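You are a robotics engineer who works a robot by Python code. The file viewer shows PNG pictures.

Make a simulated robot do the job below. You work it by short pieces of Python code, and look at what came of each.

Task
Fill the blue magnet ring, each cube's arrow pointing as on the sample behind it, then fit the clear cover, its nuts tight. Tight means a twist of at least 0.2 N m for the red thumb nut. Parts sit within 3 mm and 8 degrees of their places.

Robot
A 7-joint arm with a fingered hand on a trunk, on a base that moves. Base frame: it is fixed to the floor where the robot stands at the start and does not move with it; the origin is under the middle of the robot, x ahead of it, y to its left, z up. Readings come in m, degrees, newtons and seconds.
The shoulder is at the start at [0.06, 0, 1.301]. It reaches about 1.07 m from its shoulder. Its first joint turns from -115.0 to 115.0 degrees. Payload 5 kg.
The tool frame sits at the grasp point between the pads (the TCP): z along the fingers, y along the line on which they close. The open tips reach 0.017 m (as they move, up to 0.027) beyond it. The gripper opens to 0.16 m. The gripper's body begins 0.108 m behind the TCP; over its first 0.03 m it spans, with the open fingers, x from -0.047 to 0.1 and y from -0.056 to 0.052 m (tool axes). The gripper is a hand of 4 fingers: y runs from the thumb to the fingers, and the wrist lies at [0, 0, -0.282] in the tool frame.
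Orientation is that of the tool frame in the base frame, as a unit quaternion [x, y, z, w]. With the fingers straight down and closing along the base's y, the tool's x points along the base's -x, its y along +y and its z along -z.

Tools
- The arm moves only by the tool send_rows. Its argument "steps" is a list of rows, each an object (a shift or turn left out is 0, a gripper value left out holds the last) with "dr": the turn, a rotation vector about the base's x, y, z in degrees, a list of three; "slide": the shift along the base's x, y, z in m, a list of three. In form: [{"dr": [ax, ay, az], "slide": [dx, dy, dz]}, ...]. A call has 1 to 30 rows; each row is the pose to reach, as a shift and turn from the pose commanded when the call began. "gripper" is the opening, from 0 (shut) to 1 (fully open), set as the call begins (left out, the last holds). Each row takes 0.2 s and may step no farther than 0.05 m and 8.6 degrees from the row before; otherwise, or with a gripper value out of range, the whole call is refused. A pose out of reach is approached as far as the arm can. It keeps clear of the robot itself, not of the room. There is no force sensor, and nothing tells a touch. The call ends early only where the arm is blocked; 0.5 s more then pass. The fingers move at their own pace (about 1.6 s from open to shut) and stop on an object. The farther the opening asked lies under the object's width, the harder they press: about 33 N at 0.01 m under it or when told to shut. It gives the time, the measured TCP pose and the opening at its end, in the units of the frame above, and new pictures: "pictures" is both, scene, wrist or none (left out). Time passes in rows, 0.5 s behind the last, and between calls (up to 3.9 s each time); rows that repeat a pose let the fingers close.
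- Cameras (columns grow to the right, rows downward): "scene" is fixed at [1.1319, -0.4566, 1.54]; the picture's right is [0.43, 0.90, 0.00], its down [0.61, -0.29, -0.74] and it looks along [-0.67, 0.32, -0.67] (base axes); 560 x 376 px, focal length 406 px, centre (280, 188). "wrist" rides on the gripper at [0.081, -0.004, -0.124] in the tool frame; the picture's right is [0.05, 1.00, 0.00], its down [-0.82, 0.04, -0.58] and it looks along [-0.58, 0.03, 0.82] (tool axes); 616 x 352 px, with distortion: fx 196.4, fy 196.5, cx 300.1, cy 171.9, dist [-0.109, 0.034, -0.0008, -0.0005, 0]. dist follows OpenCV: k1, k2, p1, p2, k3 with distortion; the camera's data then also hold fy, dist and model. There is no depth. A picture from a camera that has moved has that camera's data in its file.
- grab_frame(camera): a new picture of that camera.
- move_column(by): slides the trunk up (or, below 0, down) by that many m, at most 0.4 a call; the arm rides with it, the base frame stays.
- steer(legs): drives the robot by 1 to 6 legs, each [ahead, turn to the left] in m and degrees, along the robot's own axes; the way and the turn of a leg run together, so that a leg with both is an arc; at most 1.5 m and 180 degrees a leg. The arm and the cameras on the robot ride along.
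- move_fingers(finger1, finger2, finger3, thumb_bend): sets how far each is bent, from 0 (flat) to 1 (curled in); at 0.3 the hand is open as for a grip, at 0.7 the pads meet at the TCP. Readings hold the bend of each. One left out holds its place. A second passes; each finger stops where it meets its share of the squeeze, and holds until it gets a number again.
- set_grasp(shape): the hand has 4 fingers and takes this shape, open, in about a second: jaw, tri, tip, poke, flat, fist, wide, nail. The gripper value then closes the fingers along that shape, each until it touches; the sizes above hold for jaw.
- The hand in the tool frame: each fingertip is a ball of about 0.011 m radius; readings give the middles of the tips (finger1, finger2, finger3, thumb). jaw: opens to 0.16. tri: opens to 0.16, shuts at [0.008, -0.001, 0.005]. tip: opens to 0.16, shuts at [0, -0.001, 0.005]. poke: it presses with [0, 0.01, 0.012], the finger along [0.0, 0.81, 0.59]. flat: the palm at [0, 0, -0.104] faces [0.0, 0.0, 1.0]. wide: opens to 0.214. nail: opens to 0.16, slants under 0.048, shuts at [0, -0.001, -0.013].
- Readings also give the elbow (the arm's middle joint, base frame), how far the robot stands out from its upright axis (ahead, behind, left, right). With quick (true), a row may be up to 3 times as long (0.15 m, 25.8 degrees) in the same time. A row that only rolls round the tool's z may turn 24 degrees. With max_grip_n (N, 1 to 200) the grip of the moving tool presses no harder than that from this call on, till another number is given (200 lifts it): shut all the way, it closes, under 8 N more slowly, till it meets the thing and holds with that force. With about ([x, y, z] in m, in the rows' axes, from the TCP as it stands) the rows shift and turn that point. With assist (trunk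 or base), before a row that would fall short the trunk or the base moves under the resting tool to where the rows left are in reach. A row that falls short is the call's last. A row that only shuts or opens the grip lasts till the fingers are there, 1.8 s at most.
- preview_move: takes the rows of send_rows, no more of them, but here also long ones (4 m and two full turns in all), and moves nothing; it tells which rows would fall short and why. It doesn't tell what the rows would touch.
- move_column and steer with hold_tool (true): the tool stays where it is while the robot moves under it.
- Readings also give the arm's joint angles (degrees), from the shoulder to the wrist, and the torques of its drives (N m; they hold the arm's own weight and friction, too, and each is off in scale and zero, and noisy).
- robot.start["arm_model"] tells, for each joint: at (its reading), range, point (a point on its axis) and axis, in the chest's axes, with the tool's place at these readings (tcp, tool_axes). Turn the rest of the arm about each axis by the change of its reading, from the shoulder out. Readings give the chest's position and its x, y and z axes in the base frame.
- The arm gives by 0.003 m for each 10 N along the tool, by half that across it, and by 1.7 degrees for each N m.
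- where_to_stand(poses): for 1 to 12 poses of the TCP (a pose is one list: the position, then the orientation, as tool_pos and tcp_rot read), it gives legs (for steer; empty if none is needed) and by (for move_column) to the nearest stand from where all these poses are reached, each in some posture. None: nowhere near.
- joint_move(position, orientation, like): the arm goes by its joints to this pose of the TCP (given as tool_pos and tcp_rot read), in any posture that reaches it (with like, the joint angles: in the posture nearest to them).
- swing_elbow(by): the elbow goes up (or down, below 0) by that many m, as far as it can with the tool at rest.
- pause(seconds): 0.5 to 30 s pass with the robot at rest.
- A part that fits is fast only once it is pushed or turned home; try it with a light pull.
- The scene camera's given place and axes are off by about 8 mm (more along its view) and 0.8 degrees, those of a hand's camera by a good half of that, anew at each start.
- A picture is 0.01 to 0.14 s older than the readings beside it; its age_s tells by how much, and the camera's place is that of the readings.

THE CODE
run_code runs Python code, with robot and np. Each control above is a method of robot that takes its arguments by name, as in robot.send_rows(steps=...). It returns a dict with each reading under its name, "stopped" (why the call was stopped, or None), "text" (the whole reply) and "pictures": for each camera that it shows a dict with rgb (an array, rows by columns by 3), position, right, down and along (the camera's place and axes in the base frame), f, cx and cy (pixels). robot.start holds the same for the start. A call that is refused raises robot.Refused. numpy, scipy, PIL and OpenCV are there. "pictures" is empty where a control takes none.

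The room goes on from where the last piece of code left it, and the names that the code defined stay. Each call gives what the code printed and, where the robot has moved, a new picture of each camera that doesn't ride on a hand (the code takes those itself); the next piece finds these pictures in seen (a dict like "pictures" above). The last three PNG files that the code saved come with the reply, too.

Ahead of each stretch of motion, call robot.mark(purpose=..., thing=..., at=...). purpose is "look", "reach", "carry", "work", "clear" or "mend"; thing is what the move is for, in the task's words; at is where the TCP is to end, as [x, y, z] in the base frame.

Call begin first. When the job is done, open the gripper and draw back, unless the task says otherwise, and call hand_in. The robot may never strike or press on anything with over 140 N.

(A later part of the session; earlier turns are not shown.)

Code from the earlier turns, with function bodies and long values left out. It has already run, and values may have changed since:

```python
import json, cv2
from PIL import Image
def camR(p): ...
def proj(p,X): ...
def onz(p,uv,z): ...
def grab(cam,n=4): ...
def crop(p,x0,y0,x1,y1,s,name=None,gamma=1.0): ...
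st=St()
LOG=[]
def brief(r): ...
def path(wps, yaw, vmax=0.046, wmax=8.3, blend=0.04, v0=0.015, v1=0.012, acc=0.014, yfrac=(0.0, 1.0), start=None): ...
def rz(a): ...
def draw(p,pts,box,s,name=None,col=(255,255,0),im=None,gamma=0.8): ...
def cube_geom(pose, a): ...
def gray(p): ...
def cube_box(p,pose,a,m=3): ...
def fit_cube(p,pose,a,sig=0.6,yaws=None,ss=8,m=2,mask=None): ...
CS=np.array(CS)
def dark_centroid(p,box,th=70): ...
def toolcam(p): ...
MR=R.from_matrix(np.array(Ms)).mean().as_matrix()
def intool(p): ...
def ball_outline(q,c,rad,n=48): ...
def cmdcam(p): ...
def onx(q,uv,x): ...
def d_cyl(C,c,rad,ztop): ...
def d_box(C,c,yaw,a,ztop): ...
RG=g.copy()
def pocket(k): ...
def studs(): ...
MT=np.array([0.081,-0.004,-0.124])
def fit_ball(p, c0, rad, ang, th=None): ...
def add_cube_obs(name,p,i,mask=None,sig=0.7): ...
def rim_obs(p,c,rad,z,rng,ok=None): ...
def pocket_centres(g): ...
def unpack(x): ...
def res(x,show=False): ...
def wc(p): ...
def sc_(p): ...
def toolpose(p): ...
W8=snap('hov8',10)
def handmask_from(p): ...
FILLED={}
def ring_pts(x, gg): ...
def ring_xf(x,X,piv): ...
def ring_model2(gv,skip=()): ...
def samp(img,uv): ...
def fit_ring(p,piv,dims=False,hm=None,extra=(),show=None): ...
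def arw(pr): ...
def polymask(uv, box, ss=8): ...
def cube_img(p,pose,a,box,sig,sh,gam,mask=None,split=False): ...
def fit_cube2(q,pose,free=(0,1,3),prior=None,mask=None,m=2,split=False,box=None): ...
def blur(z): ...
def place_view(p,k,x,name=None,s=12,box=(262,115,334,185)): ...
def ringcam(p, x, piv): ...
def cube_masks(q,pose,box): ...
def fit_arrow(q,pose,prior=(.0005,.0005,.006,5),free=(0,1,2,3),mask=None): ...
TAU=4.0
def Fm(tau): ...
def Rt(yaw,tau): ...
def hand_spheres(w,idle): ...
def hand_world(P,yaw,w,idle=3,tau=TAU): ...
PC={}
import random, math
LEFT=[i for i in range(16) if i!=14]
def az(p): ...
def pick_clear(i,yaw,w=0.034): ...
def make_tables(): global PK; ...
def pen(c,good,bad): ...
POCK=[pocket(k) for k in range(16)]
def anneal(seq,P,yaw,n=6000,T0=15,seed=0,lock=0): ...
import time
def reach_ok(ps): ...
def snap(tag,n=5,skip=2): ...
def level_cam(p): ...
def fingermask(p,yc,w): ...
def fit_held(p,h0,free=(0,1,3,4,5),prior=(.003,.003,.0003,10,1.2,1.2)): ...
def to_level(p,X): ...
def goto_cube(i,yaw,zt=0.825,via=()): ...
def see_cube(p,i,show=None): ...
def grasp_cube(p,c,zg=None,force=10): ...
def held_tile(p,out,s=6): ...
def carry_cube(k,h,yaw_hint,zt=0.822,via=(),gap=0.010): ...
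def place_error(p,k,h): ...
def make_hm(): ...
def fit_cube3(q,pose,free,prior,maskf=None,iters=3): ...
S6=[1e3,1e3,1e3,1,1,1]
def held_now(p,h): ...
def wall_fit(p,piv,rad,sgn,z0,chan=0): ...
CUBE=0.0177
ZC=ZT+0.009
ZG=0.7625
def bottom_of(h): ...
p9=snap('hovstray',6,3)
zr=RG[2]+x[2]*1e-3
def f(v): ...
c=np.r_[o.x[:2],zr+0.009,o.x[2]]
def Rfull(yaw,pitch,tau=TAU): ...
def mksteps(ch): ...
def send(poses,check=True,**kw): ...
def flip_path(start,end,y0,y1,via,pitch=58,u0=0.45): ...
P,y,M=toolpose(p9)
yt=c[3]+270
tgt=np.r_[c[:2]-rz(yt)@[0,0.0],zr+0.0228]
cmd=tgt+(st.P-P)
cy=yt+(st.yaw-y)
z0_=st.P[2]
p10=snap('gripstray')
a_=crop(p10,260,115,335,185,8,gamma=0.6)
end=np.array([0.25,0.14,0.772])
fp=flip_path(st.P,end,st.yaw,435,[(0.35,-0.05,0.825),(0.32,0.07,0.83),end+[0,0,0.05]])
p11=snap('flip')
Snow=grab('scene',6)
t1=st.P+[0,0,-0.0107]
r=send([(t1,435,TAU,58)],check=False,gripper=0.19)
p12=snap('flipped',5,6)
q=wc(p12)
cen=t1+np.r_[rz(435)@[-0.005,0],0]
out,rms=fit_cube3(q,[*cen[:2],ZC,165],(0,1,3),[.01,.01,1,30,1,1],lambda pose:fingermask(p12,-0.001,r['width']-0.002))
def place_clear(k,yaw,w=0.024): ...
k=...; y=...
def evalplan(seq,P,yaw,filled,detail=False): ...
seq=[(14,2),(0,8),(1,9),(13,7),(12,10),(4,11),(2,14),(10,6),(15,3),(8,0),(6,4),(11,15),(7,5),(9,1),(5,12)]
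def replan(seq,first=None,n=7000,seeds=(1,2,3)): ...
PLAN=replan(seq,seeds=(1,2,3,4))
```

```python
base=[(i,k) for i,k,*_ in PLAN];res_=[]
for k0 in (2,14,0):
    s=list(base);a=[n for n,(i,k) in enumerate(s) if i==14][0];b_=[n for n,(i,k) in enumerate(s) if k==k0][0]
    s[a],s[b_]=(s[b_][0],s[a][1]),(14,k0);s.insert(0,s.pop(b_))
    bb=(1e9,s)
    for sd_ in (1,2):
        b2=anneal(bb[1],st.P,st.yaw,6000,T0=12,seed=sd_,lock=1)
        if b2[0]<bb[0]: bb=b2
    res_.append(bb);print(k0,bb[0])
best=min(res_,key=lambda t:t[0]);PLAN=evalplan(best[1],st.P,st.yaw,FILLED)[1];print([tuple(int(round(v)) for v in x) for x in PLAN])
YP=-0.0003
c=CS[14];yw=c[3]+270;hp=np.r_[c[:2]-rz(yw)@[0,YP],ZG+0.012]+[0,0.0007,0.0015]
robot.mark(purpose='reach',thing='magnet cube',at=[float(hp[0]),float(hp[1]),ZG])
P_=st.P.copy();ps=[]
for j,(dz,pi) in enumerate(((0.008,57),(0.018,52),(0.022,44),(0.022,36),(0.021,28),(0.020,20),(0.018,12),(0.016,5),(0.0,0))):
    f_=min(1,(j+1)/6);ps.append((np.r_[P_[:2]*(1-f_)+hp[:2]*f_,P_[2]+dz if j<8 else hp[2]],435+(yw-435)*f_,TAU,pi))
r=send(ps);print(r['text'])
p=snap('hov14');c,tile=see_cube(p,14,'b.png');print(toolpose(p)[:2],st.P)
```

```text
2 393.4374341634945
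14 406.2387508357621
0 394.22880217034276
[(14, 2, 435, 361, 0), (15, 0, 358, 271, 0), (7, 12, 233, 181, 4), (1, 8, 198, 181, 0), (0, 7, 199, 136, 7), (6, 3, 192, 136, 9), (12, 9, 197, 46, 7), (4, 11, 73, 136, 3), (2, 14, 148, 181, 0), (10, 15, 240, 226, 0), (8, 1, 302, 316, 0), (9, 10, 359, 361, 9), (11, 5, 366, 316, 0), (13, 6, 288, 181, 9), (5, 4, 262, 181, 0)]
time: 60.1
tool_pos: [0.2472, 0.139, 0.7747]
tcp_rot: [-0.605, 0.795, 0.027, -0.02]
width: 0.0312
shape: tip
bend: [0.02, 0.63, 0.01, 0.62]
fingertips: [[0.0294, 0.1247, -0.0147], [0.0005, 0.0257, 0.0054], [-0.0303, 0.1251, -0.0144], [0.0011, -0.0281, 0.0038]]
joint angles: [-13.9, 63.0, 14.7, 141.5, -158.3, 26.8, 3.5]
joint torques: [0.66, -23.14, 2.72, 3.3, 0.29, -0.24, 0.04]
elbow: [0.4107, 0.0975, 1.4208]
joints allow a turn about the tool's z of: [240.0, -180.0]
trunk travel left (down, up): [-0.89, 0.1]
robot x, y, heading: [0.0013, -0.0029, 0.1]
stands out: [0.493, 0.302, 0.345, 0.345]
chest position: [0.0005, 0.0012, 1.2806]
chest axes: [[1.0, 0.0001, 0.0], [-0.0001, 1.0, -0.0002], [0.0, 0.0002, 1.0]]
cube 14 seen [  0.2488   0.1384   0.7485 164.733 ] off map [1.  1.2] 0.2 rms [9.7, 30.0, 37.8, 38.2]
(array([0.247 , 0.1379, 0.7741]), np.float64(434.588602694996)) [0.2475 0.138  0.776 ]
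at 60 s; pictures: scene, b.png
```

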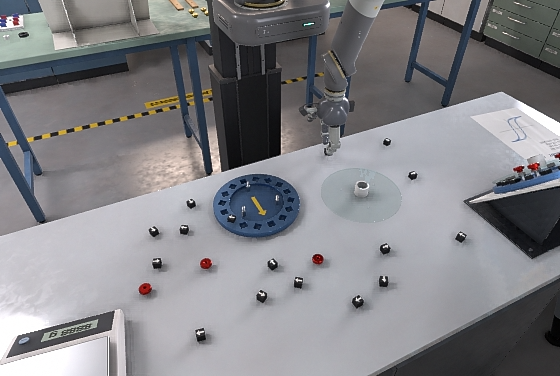

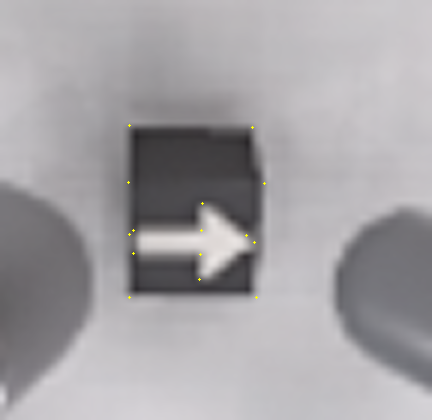

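```python
def grasp_cube(p,c,zg=None,force=10):
    zg=ZG if zg is None else zg
    P,y,M=toolpose(p);rel=90*np.round((c[3]-y)/90);yt=c[3]-rel
    tgt=np.r_[c[:2]-rz(yt)@[0,YP],zg];cmd=tgt+(st.P-P);cy=yt+(st.yaw-y);z0=st.P[2]
    ps=[(np.r_[st.P[:2]*.1+cmd[:2]*.9,z0*.75+cmd[2]*.25],cy),(np.r_[cmd[:2],z0*.25+cmd[2]*.75],cy),(cmd,cy)]
    send(ps);r=send([(cmd,cy)],check=False,gripper=0.04,max_grip_n=force)
    p2=snap('grip');P2,y2,M2=toolpose(p2)
    zc=to_level(p2,np.r_[c[:2],ZC])[2]
    h,rms=fit_held(p2,[0,YP,zc,rel%360,0,0],(0,1,3))
    print('grip w',r['width'],'tcp err',np.round((P2-tgt)*1e3,1),'held',np.round(h*S6,2)[:4],round(rms,1))
    assert 0.012<r['width']<0.0185 and rms<16
    st.off=P2-st.P
    return p2,h
def place_error(p,k,h,quiet=False):
    piv=np.r_[pocket(k),RG[2]];x,_,sd,n,rms=fit_ring(p,piv)
    P,y,M=toolpose(p);b=P+M@Fm(p['tau']).T@bottom_of(h);pk=piv+x[:3]*1e-3
    dy=(RG[3]+x[3]+45*k-(y+h[3])+180)%360-180;Pr=P-x[:3]*1e-3;p['off']=Pr-p['cmd'][0];p['x']=x
    if not quiet: print('  %s: level err'%p['tag'],np.round(rz(-y)@(pk-b)[:2]*1e3,2),'gap %.2f dyaw %.2f'%(-(pk-b)[2]*1e3,dy),'held',np.round(h*S6,2),'| ring',np.round(x[:4],2),n,round(rms,2),'sd',np.round(sd[:3],2),'| off',np.round(p['off']*1e3,1))
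    return pk-b,dy,x
def lev_err(e): return np.abs(rz(-st.yaw)@e[:2]).max()
def align(k,h,p):
    hs=[held_now(p,h)[0]];e,dy,x=place_error(p,k,hs[0]);assert lev_err(e)<0.006 and abs(dy)<6
    t1=st.P+e+[0,0,0.0014];yy=st.yaw+dy
    send([(np.r_[t1[:2],st.P[2]*.6+t1[2]*.4],yy),(t1+[0,0,0.001],yy),(t1,yy)])
    for it in range(4):
        p=snap('mouth%d'%k);hs.append(held_now(p,h)[0]);hm=(hs[0]+np.mean(hs[1:],0))/2
        e,dy,x=place_error(p,k,hm)
        if (lev_err(e)<0.00045 and abs(dy)<1.2) or it==3: break
        t1=st.P+e+[0,0,0.0014];yy=st.yaw+(dy if abs(dy)>0.6 else 0)
        send([(t1+[0,0,0.0015],yy),(t1,yy)])
    return p,hm,e,dy
def insert(k,hm,e,dy,depth=0.0019):
    t1=st.P+np.r_[e[:2]*0.7,0];gap=-e[2];yy=st.yaw+dy*.5
    send([(t1+[0,0,-gap*.5],yy),(t1+[0,0,-gap-depth],yy)])
    p=snap('in%d'%k);e,dy,x=place_error(p,k,hm);return p,e,dy
def seat(p,k,x=None):
    piv=np.r_[pocket(k),RG[2]];pose=np.r_[pocket(k),RG[2]+0.001,RG[3]+45*k]
    if x is None: x=fit_ring(p,piv,extra=[pose])[0]
    q=ringcam(p,x,piv);q['clip']=True;mk=fingermask(p,-0.001,p['read']['width']-0.002)
    out,rms=fit_cube3(q,pose,(0,1,2,3,4,5),[.0005,.0005,.01,5,12,12],lambda pose:mk)
    top=(out[2]+CUBE/2-RG[2])*1e3;tl=np.hypot(out[4],out[5])
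    print('  seat',k,'xy',np.round((out[:2]-pocket(k))*1e3,1),'top %.1f yaw %.1f tilt %.1f rms %.1f'%(top,(out[3]-pose[3]+180)%360-180,tl,rms),'w',p['read']['width'])
    return top,tl,rms,x
def release(k,g=0.15):
    robot.mark(purpose='clear',thing='magnet cube',at=[float(v) for v in st.P+[0,0,0.04]])
    send([(st.P,st.yaw)],check=False,gripper=g);p=snap('rel%d'%k,5,4);top,tl,rms,x=seat(p,k)
    ok=8.5<top<12 and tl<8.5 and rms<14
    return p,ok,x
TILES=[]
def finish(i,k,hm,e,dy,g=0.15):
    p,e,dy=insert(k,hm,e,dy);TILES.append(place_view(p,k,p['x'],s=6,box=(262,112,334,182)))
    if e[2]<0.0006: print('NOT ENTERED');return False
    p,ok,x=release(k,g);TILES.append(place_view(p,k,x,s=6,box=(262,112,334,182)))
    if ok:
        FILLED[k]=np.r_[pocket(k),RG[2]+0.001,RG[3]+45*k]
        if i in LEFT: LEFT.remove(i)
    else: print('NOT SEATED')
    return ok
def show_tiles(name='a.png',n=4):
    T=[t[:420,:432] for t in TILES];T+=[np.zeros_like(T[0])]*(-len(T)%n)
    Image.fromarray(np.vstack([np.hstack(T[j:j+n]) for j in range(0,len(T),n)])).save(name);TILES.clear()
p2,h=grasp_cube(p,c);TILES.append(held_tile(p2,h))
p3=carry_cube(2,h,361,via=[(0.32,0.07,0.825)],gap=0.009)
p4,hm,e,dy=align(2,h,p3);TILES.append(place_view(p3,2,p3['x'],s=6,box=(262,112,334,182)))
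if lev_err(e)<0.0006: finish(14,2,hm,e,dy)
show_tiles()
```

```text
grip w 0.016 tcp err [-0.6 -1.2  1.3] held [  0.91   0.01 -15.26  88.18] 9.0
t 65.5 pos [0.4387, -0.0952, 0.7887] yaw 362.74 tilt [0.26 3.67] w 0.0149 q [16.3, 56.5, -0.4, 122.1, -118.8, -5.2, 12.1] stopped None
  hovp2: level err [ 1.2  -0.23] gap 8.90 dyaw -0.70 held [  0.67   0.15 -15.26  88.98   0.06  -0.29] | ring [1.97 0.02 0.8  0.  ] 335 0.24 sd [0.07 0.08 0.2 ] | off [-2.2 -1.3 -1.9]
  mouth2: level err [ 0.79 -1.05] gap 1.42 dyaw -0.79 held [  0.59   0.59 -15.26  89.57  -0.08  -0.16] | ring [1.26 0.63 1.37 0.11] 302 0.25 sd [0.07 0.08 0.19] | off [-2.7 -0.8 -1.9]
  mouth2: level err [0.75 0.67] gap 1.62 dyaw 0.13 held [  0.58   0.57 -15.26  89.69  -0.16  -0.13] | ring [ 0.27 -0.31 -0.01  0.02] 302 0.24 sd [0.06 0.09 0.19] | off [-3.4 -1.4 -1.6]
  mouth2: level err [-1.01  0.37] gap 0.93 dyaw 0.14 held [  0.58   0.56 -15.26  89.68  -0.23  -0.15] | ring [ 1.33  0.71 -0.7   0.14] 303 0.23 sd [0.07 0.08 0.18] | off [-2.5 -1.7 -2.1]
  mouth2: level err [-0.1   0.09] gap 2.21 dyaw 0.14 held [  0.59   0.56 -15.26  89.66  -0.25  -0.17] | ring [ 0.46  0.52  0.9  -0.03] 309 0.24 sd [0.07 0.08 0.19] | off [-2.4 -1.8 -1.3]
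  in2: level err [-0.16 -0.4 ] gap -1.60 dyaw 0.12 held [  0.59   0.56 -15.26  89.66  -0.25  -0.17] | ring [ 0.71 -0.12 -0.78  0.13] 298 0.25 sd [0.07 0.08 0.19] | off [-2.3 -1.4 -1. ]
  seat 2 xy [ 0.  -0.1] top 9.5 yaw -1.5 tilt 3.0 rms 8.2 w 0.0225
at 70 s; pictures: scene, a.png
```

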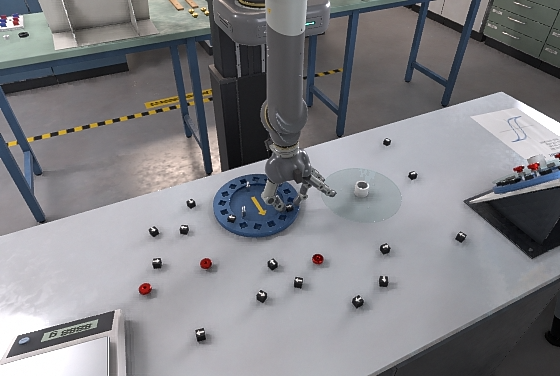

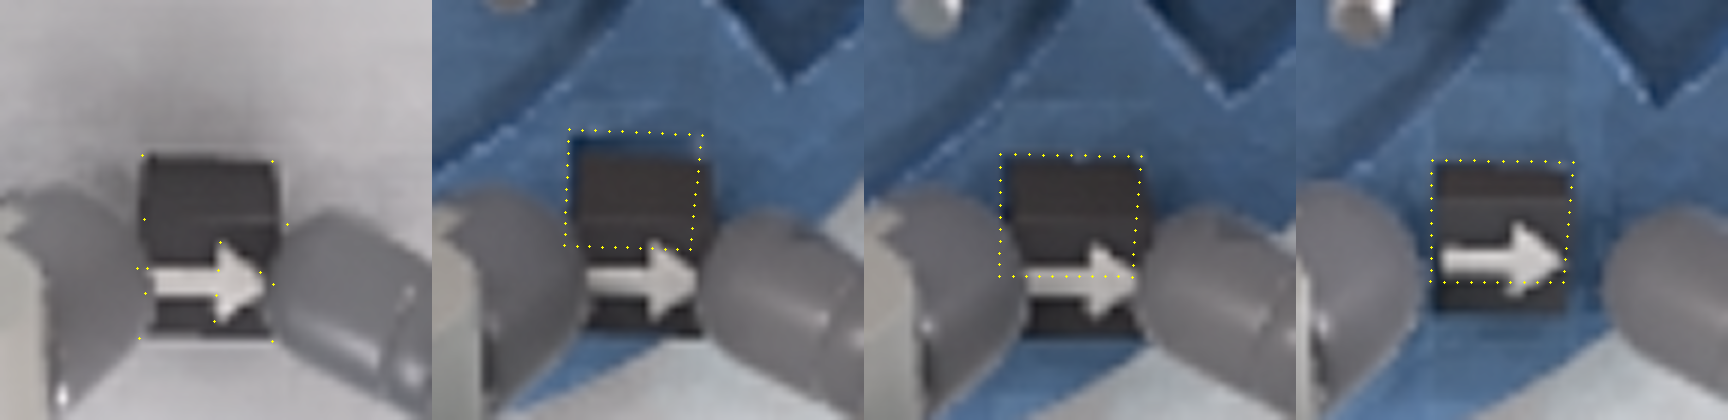

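```python
rows=[]
for p in LOG:
    if p['tag'] in('hov8','mouth8','in8','rel8') and p is not W8: k=8
    elif p['tag'] in('hovp13','mouth13','in13','rel13','up13'): k=13
    elif p['tag'] in('hovstray','gripstray'): k=7
    elif p['tag'] in('hovp2','mouth2','in2','rel2'): k=2
    else: continue
    x=fit_ring(p,np.r_[pocket(k),RG[2]])[0];P=toolpose(p)[0];T=P-x[:3]*1e-3
    rows.append(np.r_[P-T,np.array(p['read']['tool_pos'])-T,p['cmd'][0]-T]*1e3);print('%-10s'%p['tag'],np.round(rows[-1],1))
rows=np.array(rows);print(rows.mean(0),rows.std(0));print(np.corrcoef(rows[:,[2,5,8]].T))
```

```text
hov8       [1.2 1.8 0.2 1.4 0.8 0.3 1.  1.7 1.3]
mouth8     [ 0.7  0.9  0.4  1.3  0.2 -1.3  0.5  1.8  1.9]
in8        [ 1.6  0.2  0.2 -0.5  1.1  1.3  1.3  1.5 -0.6]
rel8       [ 0.7  1.8  0.2 -0.4  1.   1.4  1.5  1.3  0. ]
hovp13     [ 0.3  1.1  0.5  1.   1.7 -0.1  1.6  1.8  2. ]
mouth13    [-0.1  1.5  0.4  1.   2.   0.7  1.1  2.2  2.4]
in13       [ 0.3  1.1  0.2  1.9  1.4 -0.2  1.   2.6  0.3]
in13       [ 0.3  1.2  0.2  1.8  1.4 -0.2  0.6  3.2  0.7]
rel13      [ 0.3  1.   0.2  1.9  1.3 -0.2  1.2  2.8  1.9]
up13       [ 1.3  1.7  0.1  0.4  1.3 -0.8  0.9  2.4  1.4]
hovstray   [ 0.4  0.3  0.2  1.6 -0.2 -0.3  0.9  0.3  1.6]
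gripstray  [ 0.7 -0.5  0.1  2.  -0.6  0.3  2.1  0.3  1.5]
hovp2      [2.  0.  0.7 3.  0.7 0.5 2.2 1.3 1.8]
mouth2     [1.3 0.6 1.4 2.1 1.4 0.2 2.7 0.8 1.9]
mouth2     [ 0.3 -0.3 -0.   1.9  0.   0.4  3.4  1.4  1.6]
mouth2     [ 1.3  0.8 -0.9  3.2  0.2  0.9  2.4  1.8  1.9]
mouth2     [ 0.5  0.5  0.9  3.8  1.1 -0.3  2.3  1.8  1.3]
in2        [ 0.7 -0.1 -0.8  2.   0.7  0.4  2.3  1.4  1. ]
rel2       [ 0.6 -0.1 -0.5  2.   0.8  0.6  2.7  1.3  1.7]
[0.754  0.7193 0.1847 1.6418 0.8619 0.1867 1.6909 1.6671 1.3507] [0.5246 0.706  0.5086 1.0536 0.6525 0.6449 0.8067 0.7454 0.7407]
[[ 1.     -0.2606  0.08  ]
 [-0.2606  1.     -0.3347]
 [ 0.08   -0.3347  1.    ]]
at 70 s; pictures: none, as the robot has not moved
```

```python
OFFR=np.array([-0.0013,-0.0014,-0.0017]);st.g=0.15
def goto_cube(i,yaw,zt=0.822,via=()):
    c=CS[i];hp=np.r_[c[:2]-rz(yaw)@[0,YP]+[0.0012,0.0015],ZG+0.024+0.0017]
    robot.mark(purpose='reach',thing='magnet cube',at=[float(hp[0]),float(hp[1]),float(ZG)])
    ps=path([np.r_[st.P[:2],zt],*via,np.r_[hp[:2],zt],hp],yaw,blend=0.027,yfrac=(0.10,0.92),v0=0.008,v1=0.008,acc=0.011)
    r=send(ps);print('cube',i,'t',r['time'],'q',r['joint angles']);return snap('hov%d'%i,5,3)
def see_cube(p,i,show=None):
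    q=wc(p);c=CS[i].copy();c[2]=ZC;mk=fingermask(p,-0.001,p['read']['width']-0.002)
    box=(262,112,332,165);G=gray(p)[box[1]:box[3],box[0]:box[2]];m=((G<62)&(mk[box[1]:box[3],box[0]:box[2]]>0)).astype(np.uint8)
    m=cv2.morphologyEx(m,cv2.MORPH_CLOSE,np.ones((9,9),np.uint8));n,lab,stt,cen=cv2.connectedComponentsWithStats(m)
    if n<2: raise RuntimeError('no cube in view')
    j=1+np.argmax(stt[1:,4]);c[:2]=onz(q,[cen[j]+box[:2]],ZC)[0,:2];res_=[]
    for dy in (0,180):
        res_.append(fit_cube3(q,[*c[:3],c[3]+dy],(0,1,3),[.01,.01,1,30,1,1],lambda pose:mk,iters=2))
    res_.sort(key=lambda t:t[1]);out,rms=fit_cube3(q,res_[0][0],(0,1,3),[.01,.01,1,30,1,1],lambda pose:mk,iters=1)
    dyaw=(out[3]-CS[i][3]+180)%360-180
    print('  seen',out[:4],'off map',np.round((out[:2]-CS[i][:2])*1e3,1),round(dyaw,1),'rms',[round(t[1],1) for t in res_])
    V,A=cube_geom(out,CUBE);TILES.append(draw(p,np.r_[proj(q,V),proj(q,A)],(262,112,334,182),6,show,gamma=0.7))
    assert rms<15 and abs(dyaw)<20 and np.linalg.norm(out[:2]-CS[i][:2])<0.012, 'cube not as mapped'
    return out
def grasp_cube(p,c,force=10):
    P,y,M=toolpose(p);rel=90*np.round((c[3]-y)/90);yt=c[3]-rel
    offz=0.5*(P[2]-0.0002-st.P[2])+0.5*(-0.0017)
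    tgt=np.r_[c[:2]-rz(yt)@[0,YP],ZG];cmd=tgt+(st.P-P);cmd[2]=ZG-offz;cy=yt+(st.yaw-y);z0=st.P[2]
    ps=[(np.r_[st.P[:2]*.05+cmd[:2]*.95,z0*.8+cmd[2]*.2],cy),(np.r_[cmd[:2],z0*.45+cmd[2]*.55],cy),(np.r_[cmd[:2],z0*.12+cmd[2]*.88],cy),(cmd,cy)]
    send(ps,**({'gripper':0.175} if st.g<0.155 else {}));r=send([(cmd,cy)],check=False,gripper=0.04,max_grip_n=force)
    p2=snap('grip');P2,y2,M2=toolpose(p2)
    zt=0.5*(P2[2]-0.0002)+0.5*ZG
    h,rms=fit_held(p2,[0,YP,ZC-zt,rel%360,0,0],(0,1,3));hz,_=fit_held(p2,h,(0,1,2,3),(.003,.003,.003,10,1,1))
    print('  grip w',r['width'],'tcp err',np.round((P2-tgt)*1e3,1),'held',np.round(h*S6,2)[:4],round(rms,1),'free z %.2f'%(hz[2]*1e3))
    assert 0.012<r['width']<0.0185 and rms<16
    return p2,h
def carry_cube(k,h,yaw_hint,zt=0.822,via=(),gap=0.008):
    yaw=RG[3]+45*k-h[3];yaw+=360*np.round((yaw_hint-yaw)/360);assert abs(yaw-yaw_hint)<20
    b=bottom_of(h);hp=np.r_[pocket(k)-rz(yaw)@b[:2],RG[2]+gap-b[2]]-OFFR
    robot.mark(purpose='carry',thing='magnet cube to its pocket in the blue magnet ring',at=[float(hp[0]),float(hp[1]),float(hp[2]-gap)])
    ps=path([np.r_[st.P[:2],zt],*via,np.r_[hp[:2],zt],hp],yaw,blend=0.022,yfrac=(0.10,0.88),v0=0.012,v1=0.005,acc=0.010)
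    r=send(ps);print('  pocket',k,'t',r['time'],'q',r['joint angles'],'idle',r['bend'][0]);return snap('hovp%d'%k,5,3)
def align(k,h,p):
    hs=[held_now(p,h)[0]];e,dy,x=place_error(p,k,hs[0]);assert lev_err(e)<0.006 and abs(dy)<6
    t1=st.P+e+[0,0,0.0015];yy=st.yaw+dy
    send([(np.r_[t1[:2],st.P[2]*.6+t1[2]*.4],yy),(t1+[0,0,0.0008],yy),(t1,yy)])
    for it in range(4):
        p=snap('mouth%d'%k,5,3);hs.append(held_now(p,h)[0]);hm=(hs[0]+np.mean(hs[1:],0)*2)/3
        e,dy,x=place_error(p,k,hm)
        if (lev_err(e)<0.0005 and abs(dy)<1.2) or it==3: break
        t1=st.P+np.r_[e[:2]*0.8,e[2]+0.0015];yy=st.yaw+(dy if abs(dy)>0.5 else 0)
        send([(t1+[0,0,0.0015],yy),(t1,yy)])
    return p,hm,e,dy
def cycle(i,k,y1,y2,g=0.165,via1=(),via2=()):
    p=goto_cube(i,y1,via=via1);c=see_cube(p,i);p2,h=grasp_cube(p,c);st.h=h
    p3=carry_cube(k,h,y2,via=via2);p4,hm,e,dy=align(k,h,p3);st.hm=hm;TILES.append(place_view(p3,k,p3['x'],s=6,box=(262,112,334,182)))
    if lev_err(e)>0.0007: print('NOT ALIGNED');return False
    ok=finish(i,k,hm,e,dy,g);st.g=g;return ok
try: print(cycle(*PLAN[1][:4]))
finally: show_tiles()
```

```text
cube 15 t 73.8 q [-51.1, 62.6, -17.8, 104.3, -114.3, -25.1, 84.9]
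  seen [ 0.4625  0.3082  0.7485 91.2341] off map [-1.   0.7] 3.5 rms [9.2, 32.8]
  grip w 0.0138 tcp err [-0.  -0.3  0.4] held [  0.9    0.54 -14.11  91.23] 7.8 free z -14.35
  pocket 0 t 80.3 q [5.9, 59.7, -17.0, 117.6, -85.3, -17.7, 80.4] idle 0.15
  hovp0: level err [0.21 0.84] gap 8.34 dyaw 1.59 held [  1.2    0.2  -14.11  89.43  -2.18   0.25] | ring [ 0.63 -0.9   0.34  0.04] 445 0.13 sd [0.06 0.08 0.14] | off [-1.3 -0.8 -1.4]
  mouth0: level err [0.58 0.27] gap 1.44 dyaw -0.03 held [  1.2    0.35 -14.11  89.69  -1.2    0.26] | ring [ 0.65 -0.9   0.69  0.12] 447 0.13 sd [0.06 0.07 0.13] | off [-2.  -0.2 -1.4]
  mouth0: level err [-0.86 -0.38] gap 2.23 dyaw -0.14 held [  1.21   0.36 -14.11  89.71  -1.19   0.25] | ring [ 0.03 -0.11  0.37  0.04] 434 0.15 sd [0.06 0.07 0.14] | off [-1.5 -1.2 -0.7]
  mouth0: level err [0.5 0.1] gap 0.41 dyaw -0.04 held [  1.21   0.36 -14.11  89.73  -1.19   0.24] | ring [ 0.83 -0.51  0.39  0.08] 435 0.14 sd [0.06 0.07 0.13] | off [-1.7 -0.5 -1.8]
  in0: level err [-0.07  0.24] gap -1.30 dyaw -0.10 held [  1.21   0.36 -14.11  89.73  -1.19   0.24] | ring [-0.52 -0.28  0.18  0.08] 423 0.15 sd [0.06 0.07 0.13] | off [-1.9 -0.7 -1.2]
  seat 0 xy [-0.5  0.1] top 10.1 yaw -0.6 tilt 1.6 rms 6.7 w 0.0247
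True
at 85 s; pictures: scene, a.png
```

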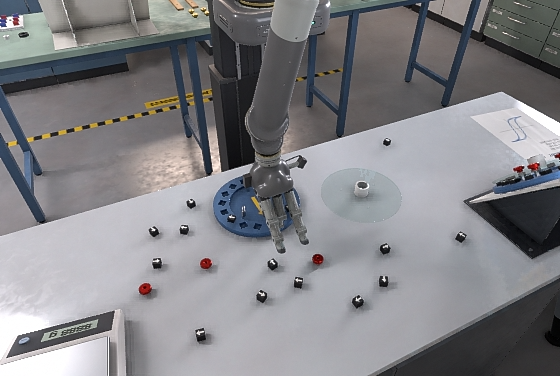

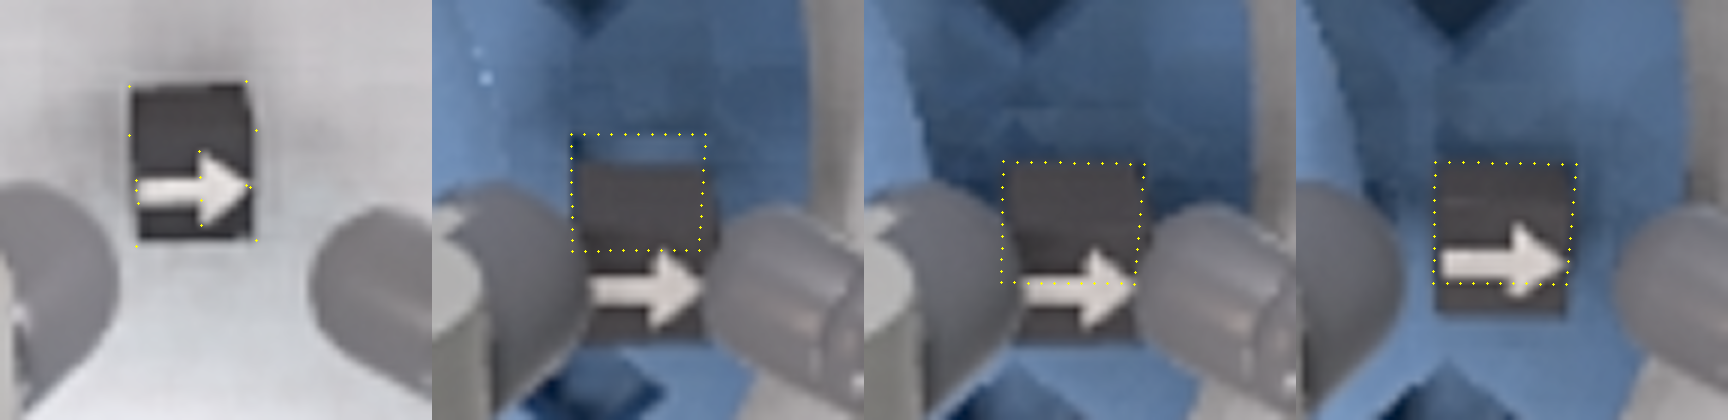

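```python
def align(k,h,p):
    hs=[held_now(p,h)[0]];e,dy,x=place_error(p,k,hs[0]);assert lev_err(e)<0.006 and abs(dy)<6
    t1=st.P+e+[0,0,0.0022];yy=st.yaw+dy
    send([(np.r_[t1[:2],st.P[2]*.65+t1[2]*.35],yy),(t1+[0,0,0.0008],yy),(t1,yy)])
    for it in range(4):
        p=snap('mouth%d'%k,5,3);hs.append(held_now(p,h)[0]);hm=(hs[0]+np.mean(hs[1:],0)*2)/3
        e,dy,x=place_error(p,k,hm)
        if (lev_err(e)<0.0008 and abs(dy)<1.5) or it==3: break
        yy=st.yaw+(dy if abs(dy)>0.5 else 0)
        if -e[2]>0.0014:
            t1=st.P+np.r_[e[:2]*0.85,e[2]+0.0009];send([(np.r_[t1[:2],st.P[2]*.5+t1[2]*.5],yy),(t1,yy)])
        else:
            t1=st.P+np.r_[e[:2]*0.85,e[2]+0.0015];send([(t1+[0,0,0.002],yy),(t1,yy)])
    return p,hm,e,dy
def insert(k,hm,e,dy,depth=0.0019):
    t1=st.P+np.r_[e[:2]*0.8,0];gap=-e[2];yy=st.yaw+dy*.5
    send([(t1+[0,0,-gap*.4],yy),(t1+[0,0,-gap-0.0002],yy),(t1+[0,0,-gap-depth],yy)])
    p=snap('in%d'%k,5,3);e,dy,x=place_error(p,k,hm);return p,e,dy
def cycle(i,k,y1,y2,g=0.165,via1=(),via2=()):
    p=goto_cube(i,y1,via=via1);c=see_cube(p,i);p2,h=grasp_cube(p,c);st.h=h
    p3=carry_cube(k,h,y2,via=via2);p4,hm,e,dy=align(k,h,p3);st.hm=hm;TILES.append(place_view(p3,k,p3['x'],s=6,box=(262,112,334,182)))
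    if lev_err(e)>0.0009: print('NOT ALIGNED');return False
    ok=finish(i,k,hm,e,dy,g);st.g=g;return ok
try:
    for n in (2,3):
        if not cycle(*PLAN[n][:4]): break
finally: show_tiles()
```

```text
would fall short: row 8, 9 (row 8: joint 7 at its end (1 is at the shoulder); short by 0.011 m and 1.0 degrees; another posture of the arm reaches the last pose; with assist the robot looks for a place from which the rows are in reach)
fingertips at the last pose, as now bent (base frame): [[0.772, -0.23, 0.807], [0.677, -0.196, 0.782], [0.732, -0.275, 0.803], [0.638, -0.165, 0.781]]
Traceback (most recent call last):
  File "code58", line 28, in <module>
    finally: show_tiles()
             ~~~~~~~~~~^^
  File "code55", line 61, in show_tiles
    T=[t[:420,:432] for t in TILES];T+=[np.zeros_like(T[0])]*(-len(T)%n)
                                                      ~^^^
IndexError: list index out of range
at 85 s; pictures: scene
```

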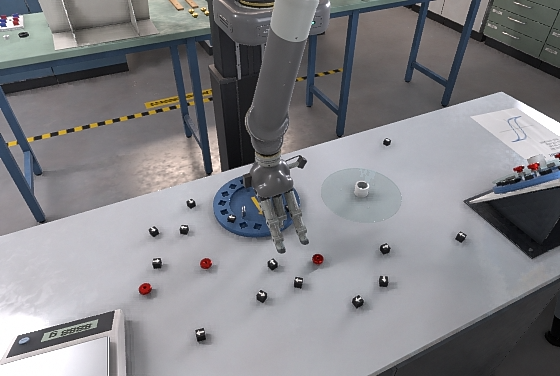

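```python
def show_tiles(name='a.png',n=4):
    if not TILES: return
    T=[t[:420,:432] for t in TILES];T+=[np.zeros_like(T[0])]*(-len(T)%n)
    Image.fromarray(np.vstack([np.hstack(T[j:j+n]) for j in range(0,len(T),n)])).save(name);TILES.clear()
PRE={7:[8],9:[8],6:[7],10:[9],15:[14]}
def cand_list():
    out=[]
    for k in range(16):
        if k in FILLED or any(j not in FILLED for j in PRE.get(k,[])): continue
        for i in LEFT:
            if i==5 and not({6,7}<=set(FILLED)): continue
            c=CS[i];d1=math.dist(c[:2],st.P[:2])/0.046+3;d2=math.dist(c[:2],POCK[k])/0.046+3;rot=(45*k+RG[3]-c[3]+180)%360-180
            for j in range(4):
                s,nb=PC[k,(45*k+90*j)%360];s2,nb2=PK[i,j]
                pe=pen(s,0.011,0.004)+pen(min(nb[f] for f in FILLED),0.006,-0.0016)+pen(min([s2]+[nb2[x] for x in LEFT if x!=i]),0.008,0.003)
                if pe>=200: continue
                for m in (0,360):
                    y2=(45*k+90*j)%360+RG[3]+m;y1=y2-rot
                    if not(100<y2-az(POCK[k])<560 and 100<y1-az(c)<560): continue
                    cost=pe+max(0,abs(rot)/8.3+2-d2)+max(0,abs(y1-st.yaw)/8.3+2-d1)+0.02*(abs(rot)+abs(y1-st.yaw))
                    out.append((round(cost,1),i,k,y1,y2))
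    return sorted(out)
def cyc_rows(i,k,y1,y2,P=None,y0=None,mg=6):
    P=st.P if P is None else P;y0=st.yaw if y0 is None else y0;c=CS[i][:2];pk=POCK[k]
    a=lambda p,z:np.r_[p[:2],z]
    return [(a(P,0.815),y0+0.1*(y1-y0)),(a(c,0.82),y1),(a(c,0.764),y1),(a(c,0.82),y1+0.1*(y2-y1)),(a(pk,0.82),y2),(a(pk,0.778),y2)]
def try_cyc(i,k,y1,y2):
    r=robot.preview_move(steps=mksteps(cyc_rows(i,k,y1,y2)));return 'every row is in reach' in r['text'],r['text'][:110]
t0=time.time();L=cand_list();print(len(L));seen_=set();n=0
for c_ in L[:120]:
    key=(c_[2],round(c_[4]))
    if sum(1 for s_ in seen_ if s_[:2]==key)>=2: continue
    seen_.add((*key,c_[1]));print(np.round(c_,0),*try_cyc(*c_[1:]))
print(time.time()-t0)
```

```text
139
[  1.  12.   4. 287. 271.] False would fall short: row 3, 4 (row 3: joint 7 at its end (1 is at the shoulder); short by 0.028 m and 0.0 degrees
[  1.   8.   1. 302. 316.] True every row is in reach
fingertips at the last pose, as now bent (base frame): [[0.52, -0.02, 0.797], [0.476, -0
[  1.  12.   5. 287. 316.] False would fall short: row 3 (row 3: joint 7 at its end (1 is at the shoulder); short by 0.028 m and 0.0 degrees; a
[  1.  13.   1. 288. 316.] True every row is in reach
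fingertips at the last pose, as now bent (base frame): [[0.52, -0.02, 0.797], [0.476, -0
[  2.  12.  11. 287. 226.] False would fall short: row 3, 4, 5 (row 3: joint 7 at its end (1 is at the shoulder); short by 0.028 m and 0.0 degr
[  2.   7.   4. 232. 181.] False would fall short: row 3, 4, 5 (row 3: joint 7 at its end (1 is at the shoulder); short by 0.029 m and 1.0 degr
[  2.   9.   8. 269. 181.] True every row is in reach
fingertips at the last pose, as now bent (base frame): [[0.308, -0.286, 0.797], [0.277, 
[  2.  10.   8. 330. 361.] True every row is in reach
fingertips at the last pose, as now bent (base frame): [[0.244, -0.047, 0.797], [0.276, 
[  2.  10.  14. 240. 181.] False would fall short: row 2, 3, 4, 5, 6 (row 2: joint 7 at its end (1 is at the shoulder); short by 0.072 m and 6.
[  2.  11.   8. 276. 361.] True every row is in reach
fingertips at the last pose, as now bent (base frame): [[0.244, -0.047, 0.797], [0.276, 
[  2.  12.   4. 197. 181.] False would fall short: row 2, 3, 4, 5 (row 2: joint 7 at its end (1 is at the shoulder); short by 0.278 m and 39.0 
[  2.  13.   8. 198. 181.] False would fall short: row 5 (row 5: joint 4 at its end (1 is at the shoulder); short by 0.239 m and 7.0 degrees; a
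[  2.   7.   5. 322. 316.] True every row is in reach
fingertips at the last pose, as now bent (base frame): [[0.395, 0.03, 0.797], [0.35, -0.
[  2.  13.  14. 288. 181.] True every row is in reach
fingertips at the last pose, as now bent (base frame): [[0.472, -0.35, 0.797], [0.44, -0
[  3.   9.  12. 269. 361.] True every row is in reach
fingertips at the last pose, as now bent (base frame): [[0.341, -0.141, 0.797], [0.373, 
[  3.  12.  11. 197. 136.] False would fall short: row 2, 3, 4, 5, 6 (row 2: joint 7 at its end (1 is at the shoulder); short by 0.278 m and 39
[  3.   7.   4. 322. 271.] True every row is in reach
fingertips at the last pose, as now bent (base frame): [[0.489, -0.037, 0.797], [0.394, 
[  5.  13.  11. 378. 496.] True every row is in reach
fingertips at the last pose, as now bent (base frame): [[0.275, -0.361, 0.797], [0.319, 
[  6.   7.  12. 233. 181.] False would fall short: row 3, 4, 5 (row 3: joint 7 at its end (1 is at the shoulder); short by 0.029 m and 1.0 degr
[  6.  12.  12. 197. 181.] False would fall short: row 2, 3, 4, 5 (row 2: joint 7 at its end (1 is at the shoulder); short by 0.278 m and 39.0 
[  6.   7.  11. 232. 136.] False would fall short: row 3, 4, 5, 6 (row 3: joint 7 at its end (1 is at the shoulder); short by 0.029 m and 1.0 d
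[  6.   9.  11. 179. 226.] False would fall short: row 2, 3, 4, 5 (row 2: joint 7 at its end (1 is at the shoulder); short by 0.159 m and 45.0 
[  8.  11.   4. 186.  91.] False would fall short: row 2, 3, 4, 5, 6 (row 2: joint 7 at its end (1 is at the shoulder); short by 0.161 m and 41
[  9.   9.   4. 269. 361.] True every row is in reach
fingertips at the last pose, as now bent (base frame): [[0.337, 0.05, 0.797], [0.369, -0
[ 10.   7.   5. 232. 226.] False would fall short: row 3, 4 (row 3: joint 7 at its end (1 is at the shoulder); short by 0.029 m and 1.0 degrees
[ 10.   9.  11. 269. 316.] True every row is in reach
fingertips at the last pose, as now bent (base frame): [[0.398, -0.146, 0.797], [0.353, 
[ 10.   9.   4. 359. 451.] True every row is in reach
fingertips at the last pose, as now bent (base frame): [[0.25, -0.102, 0.797], [0.345, -
[ 10.  11.   5. 276. 226.] True every row is in reach
fingertips at the last pose, as now bent (base frame): [[0.44, -0.139, 0.797], [0.351, -
[ 10.  13.  12. 198. 361.] True every row is in reach
fingertips at the last pose, as now bent (base frame): [[0.341, -0.141, 0.797], [0.373, 
[ 11.   9.   5. 269. 406.] True every row is in reach
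fingertips at the last pose, as now bent (base frame): [[0.226, -0.016, 0.797], [0.316, 
[ 11.  13.  11. 288. 406.] True every row is in reach
fingertips at the last pose, as now bent (base frame): [[0.229, -0.192, 0.797], [0.319, 
[ 12.  12.   3. 197. 136.] False would fall short: row 2, 3, 4, 5, 6 (row 2: joint 7 at its end (1 is at the shoulder); short by 0.278 m and 39
[ 12.  10.   4. 240.  91.] False would fall short: row 2, 3, 4, 5, 6 (row 2: joint 7 at its end (1 is at the shoulder); short by 0.072 m and 6.
[ 13.  13.  11. 198. 316.] True every row is in reach
fingertips at the last pose, as now bent (base frame): [[0.398, -0.146, 0.797], [0.353, 
[ 13.   8.   4. 302. 451.] True every row is in reach
fingertips at the last pose, as now bent (base frame): [[0.25, -0.102, 0.797], [0.345, -
[ 13.  10.  11. 330. 496.] True every row is in reach
fingertips at the last pose, as now bent (base frame): [[0.275, -0.361, 0.797], [0.319, 
[ 14.  10.   5. 240. 136.] False would fall short: row 2, 3, 4, 5, 6 (row 2: joint 7 at its end (1 is at the shoulder); short by 0.072 m and 6.
[ 14.  11.   5. 186. 136.] False would fall short: row 2, 3, 4, 5, 6 (row 2: joint 7 at its end (1 is at the shoulder); short by 0.161 m and 41
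[ 14.   9.  11. 359. 406.] True every row is in reach
fingertips at the last pose, as now bent (base frame): [[0.229, -0.192, 0.797], [0.319, 
[ 15.  13.   4. 378. 541.] True every row is in reach
fingertips at the last pose, as now bent (base frame): [[0.402, -0.189, 0.797], [0.37, -
[ 17.   7.   3. 232. 136.] False would fall short: row 3, 4, 5, 6 (row 3: joint 7 at its end (1 is at the shoulder); short by 0.029 m and 1.0 d
[ 18.  13.   3. 378. 496.] True every row is in reach
fingertips at the last pose, as now bent (base frame): [[0.344, -0.183, 0.797], [0.389, 
[ 18.  13.   4. 198. 361.] True every row is in reach
fingertips at the last pose, as now bent (base frame): [[0.337, 0.05, 0.797], [0.369, -0
[ 19.  11.   5. 456. 406.] True every row is in reach
fingertips at the last pose, as now bent (base frame): [[0.226, -0.016, 0.797], [0.316, 
[ 23.   9.   4. 449. 541.] True every row is in reach
fingertips at the last pose, as now bent (base frame): [[0.402, -0.189, 0.797], [0.37, -
[ 24.   9.   5. 359. 496.] True every row is in reach
fingertips at the last pose, as now bent (base frame): [[0.272, -0.185, 0.797], [0.316, 
[ 25.  12.   5. 467. 496.] True every row is in reach
fingertips at the last pose, as now bent (base frame): [[0.272, -0.185, 0.797], [0.316, 
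[ 25.  10.   3. 330. 496.] True every row is in reach
fingertips at the last pose, as now bent (base frame): [[0.344, -0.183, 0.797], [0.389, 
11.893465995788574
at 85 s; pictures: scene
```

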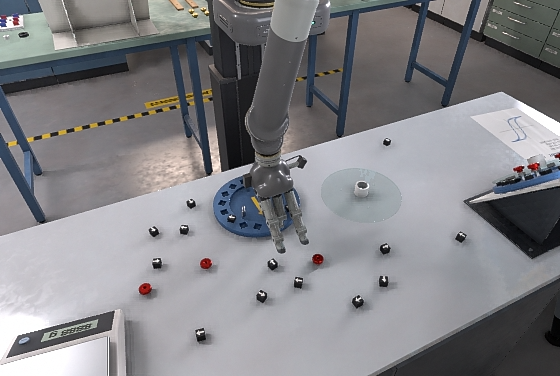

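```python
st.branch=-1;BAN=set()
def q7est(p,yaw):
    r_=math.hypot(p[0]-0.06,p[1]);rel=yaw-az(p)
    if st.branch<0: return np.interp(r_,[.27,.35,.44,.5,.6,.7],[37,60,85,113,135,155])-(rel-293)
    return np.interp(r_,[.23,.27,.35,.43,.5,.6,.7],[108,75,50,38,15,5,-10])-(rel-293)
Q7={}
def q7c(p,yaw):
    key=(round(p[0],3),round(p[1],3),st.branch)
    if key not in Q7: Q7[key]=q7est(p,0)
    q=abs(Q7[key]-yaw);return None if q>172 else max(0,q-135)*0.2
def evalplan(seq,P,yaw,filled,detail=False):
    states={yaw:(0,[])};rem=set(i for i,k in seq);filled=set(filled);P=np.array(P[:2]);extra=0
    for n_,(i,k) in enumerate(seq):
        rem.discard(i);c=CS[i];pk=POCK[k];d1=math.dist(c[:2],P)/0.046+3;d2=math.dist(c[:2],pk)/0.046+3;new={}
        if i==5 and not {6,7}<=filled: extra+=100
        rot=(45*k+RG[3]-c[3]+180)%360-180
        for j in range(4):
            s,nb=PC[k,(45*k+90*j)%360];s2,nb2=PK[i,j]
            p_=pen(s,0.011,0.004)+pen(min([nb[f] for f in filled]),0.006,-0.0016)+pen(min([s2]+[nb2[x] for x in rem]),0.008,0.003)
            if p_>=200: p_=400
            for y2 in ((45*k+90*j)%360+RG[3],(45*k+90*j)%360+RG[3]+360):
                c2=q7c(pk,y2)
                if c2 is None: continue
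                for ro in (rot,rot-360*np.sign(rot)):
                    y1=y2-ro;c1=q7c(c,y1)
                    if c1 is None or (n_==0 and (i,k,round(y1),round(y2)) in BAN): continue
                    cc=p_+max(d2,abs(ro)/8.3+2)+abs(ro)*0.02+c1+c2
                    b=min((v[0]+max(d1,abs(y1-y0)/8.3+2)+abs(y1-y0)*0.02,y0) for y0,v in states.items())
                    if y2 not in new or b[0]+cc<new[y2][0]: new[y2]=(b[0]+cc,states[b[1]][1]+[(i,k,y1,y2,p_)])
        if not new: return (1e9,[])
        states=new;filled.add(k);P=pk
    b=min(states.values(),key=lambda v:v[0]);return b[0]+extra,b[1]
def rest_seq(): return [(i,k) for i,k,*_ in PLAN if i in LEFT and k not in FILLED]
PLAN=replan(rest_seq(),seeds=(1,2,3,4))
print(try_cyc(*PLAN[0][:4]))
rows=cyc_rows(*PLAN[0][:4])+cyc_rows(*PLAN[1][:4],P=POCK[PLAN[0][1]],y0=PLAN[0][3])+cyc_rows(*PLAN[2][:4],P=POCK[PLAN[1][1]],y0=PLAN[1][3]);print(robot.preview_move(steps=mksteps(rows))['text'][:200])
```

```text
366.1 [(7, 4, 322, 271, 0), (13, 14, 288, 181, 0), (0, 8, 199, 181, 4), (6, 11, 282, 226, 0), (10, 7, 330, 316, 12), (1, 9, 378, 406, 7), (4, 10, 433, 451, 14), (2, 6, 418, 451, 0), (12, 3, 557, 496, 9), (11, 5, 456, 406, 0), (5, 12, 442, 361, 0), (9, 1, 359, 316, 0), (8, 15, 302, 226, 0)]
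(True, 'every row is in reach\nfingertips at the last pose, as now bent (base frame): [[0.489, -0.037, 0.797], [0.394, ')
every row is in reach
fingertips at the last pose, as now bent (base frame): [[0.308, -0.286, 0.797], [0.277, -0.191, 0.772], [0.248, -0.283, 0.793], [0.276, -0.141, 0.771]]
at 85 s; pictures: scene
```

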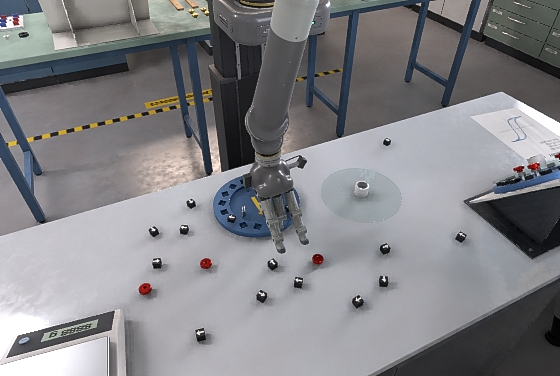

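```python
def run_next(n,g=0.165):
    try:
        for _ in range(n):
            i,k,y1,y2,pe=[x for x in PLAN if x[0] in LEFT and x[1] not in FILLED][0]
            ok,txt=try_cyc(i,k,y1,y2)
            if not ok: print('preview',i,k,txt);break
            if not cycle(i,k,y1,y2,g): break
    finally: show_tiles();print('filled',sorted(FILLED))
run_next(2)
```

```text
cube 7 t 87.3 q [0.0, 73.7, -27.6, 78.7, -117.2, -45.8, 88.5]
  seen [  0.6579  -0.1819   0.7485 232.0602] off map [0.8 0.1] -0.4 rms [7.1, 23.3]
  grip w 0.0137 tcp err [ 0.3 -0.7 -0. ] held [ -0.29   0.11 -13.89 269.  ] 6.0 free z -13.11
  pocket 4 t 93.0 q [-11.2, 60.9, -21.4, 135.4, -39.2, -30.1, 51.2] idle 0.27
  hovp4: level err [0.22 1.06] gap 6.91 dyaw -1.44 held [ -0.25   0.1  -13.89 270.37  -0.04   0.29] | ring [ 0.85 -0.    0.12 -0.13] 308 0.11 sd [0.21 0.22 0.43] | off [-2.2 -1.2 -2.8]
  mouth4: level err [ 1.26 -0.62] gap 2.45 dyaw 0.09 held [ -0.24   0.15 -13.89 270.32   0.22   0.22] | ring [-0.32  0.17  1.13 -0.04] 298 0.11 sd [0.36 0.32 0.55] | off [-1.7  0.2 -2.5]
  mouth4: level err [-0.43  0.21] gap 1.55 dyaw -0.08 held [ -0.23   0.15 -13.89 270.31   0.21   0.2 ] | ring [ 1.08 -0.74  0.76 -0.06] 301 0.1 sd [0.4  0.31 0.56] | off [-2.  -0.5 -1.9]
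  in4: level err [0.21 0.34] gap -1.99 dyaw 0.16 held [ -0.23   0.15 -13.89 270.31   0.21   0.2 ] | ring [0.7  0.08 1.47 0.07] 298 0.11 sd [0.47 0.38 0.5 ] | off [-2.3 -0.2 -2. ]
  seat 4 xy [-0.  -0.3] top 12.2 yaw -1.3 tilt 10.5 rms 23.5 w 0.0274
NOT SEATED
filled [0, 2, 13]
at 97 s; pictures: scene, a.png
```

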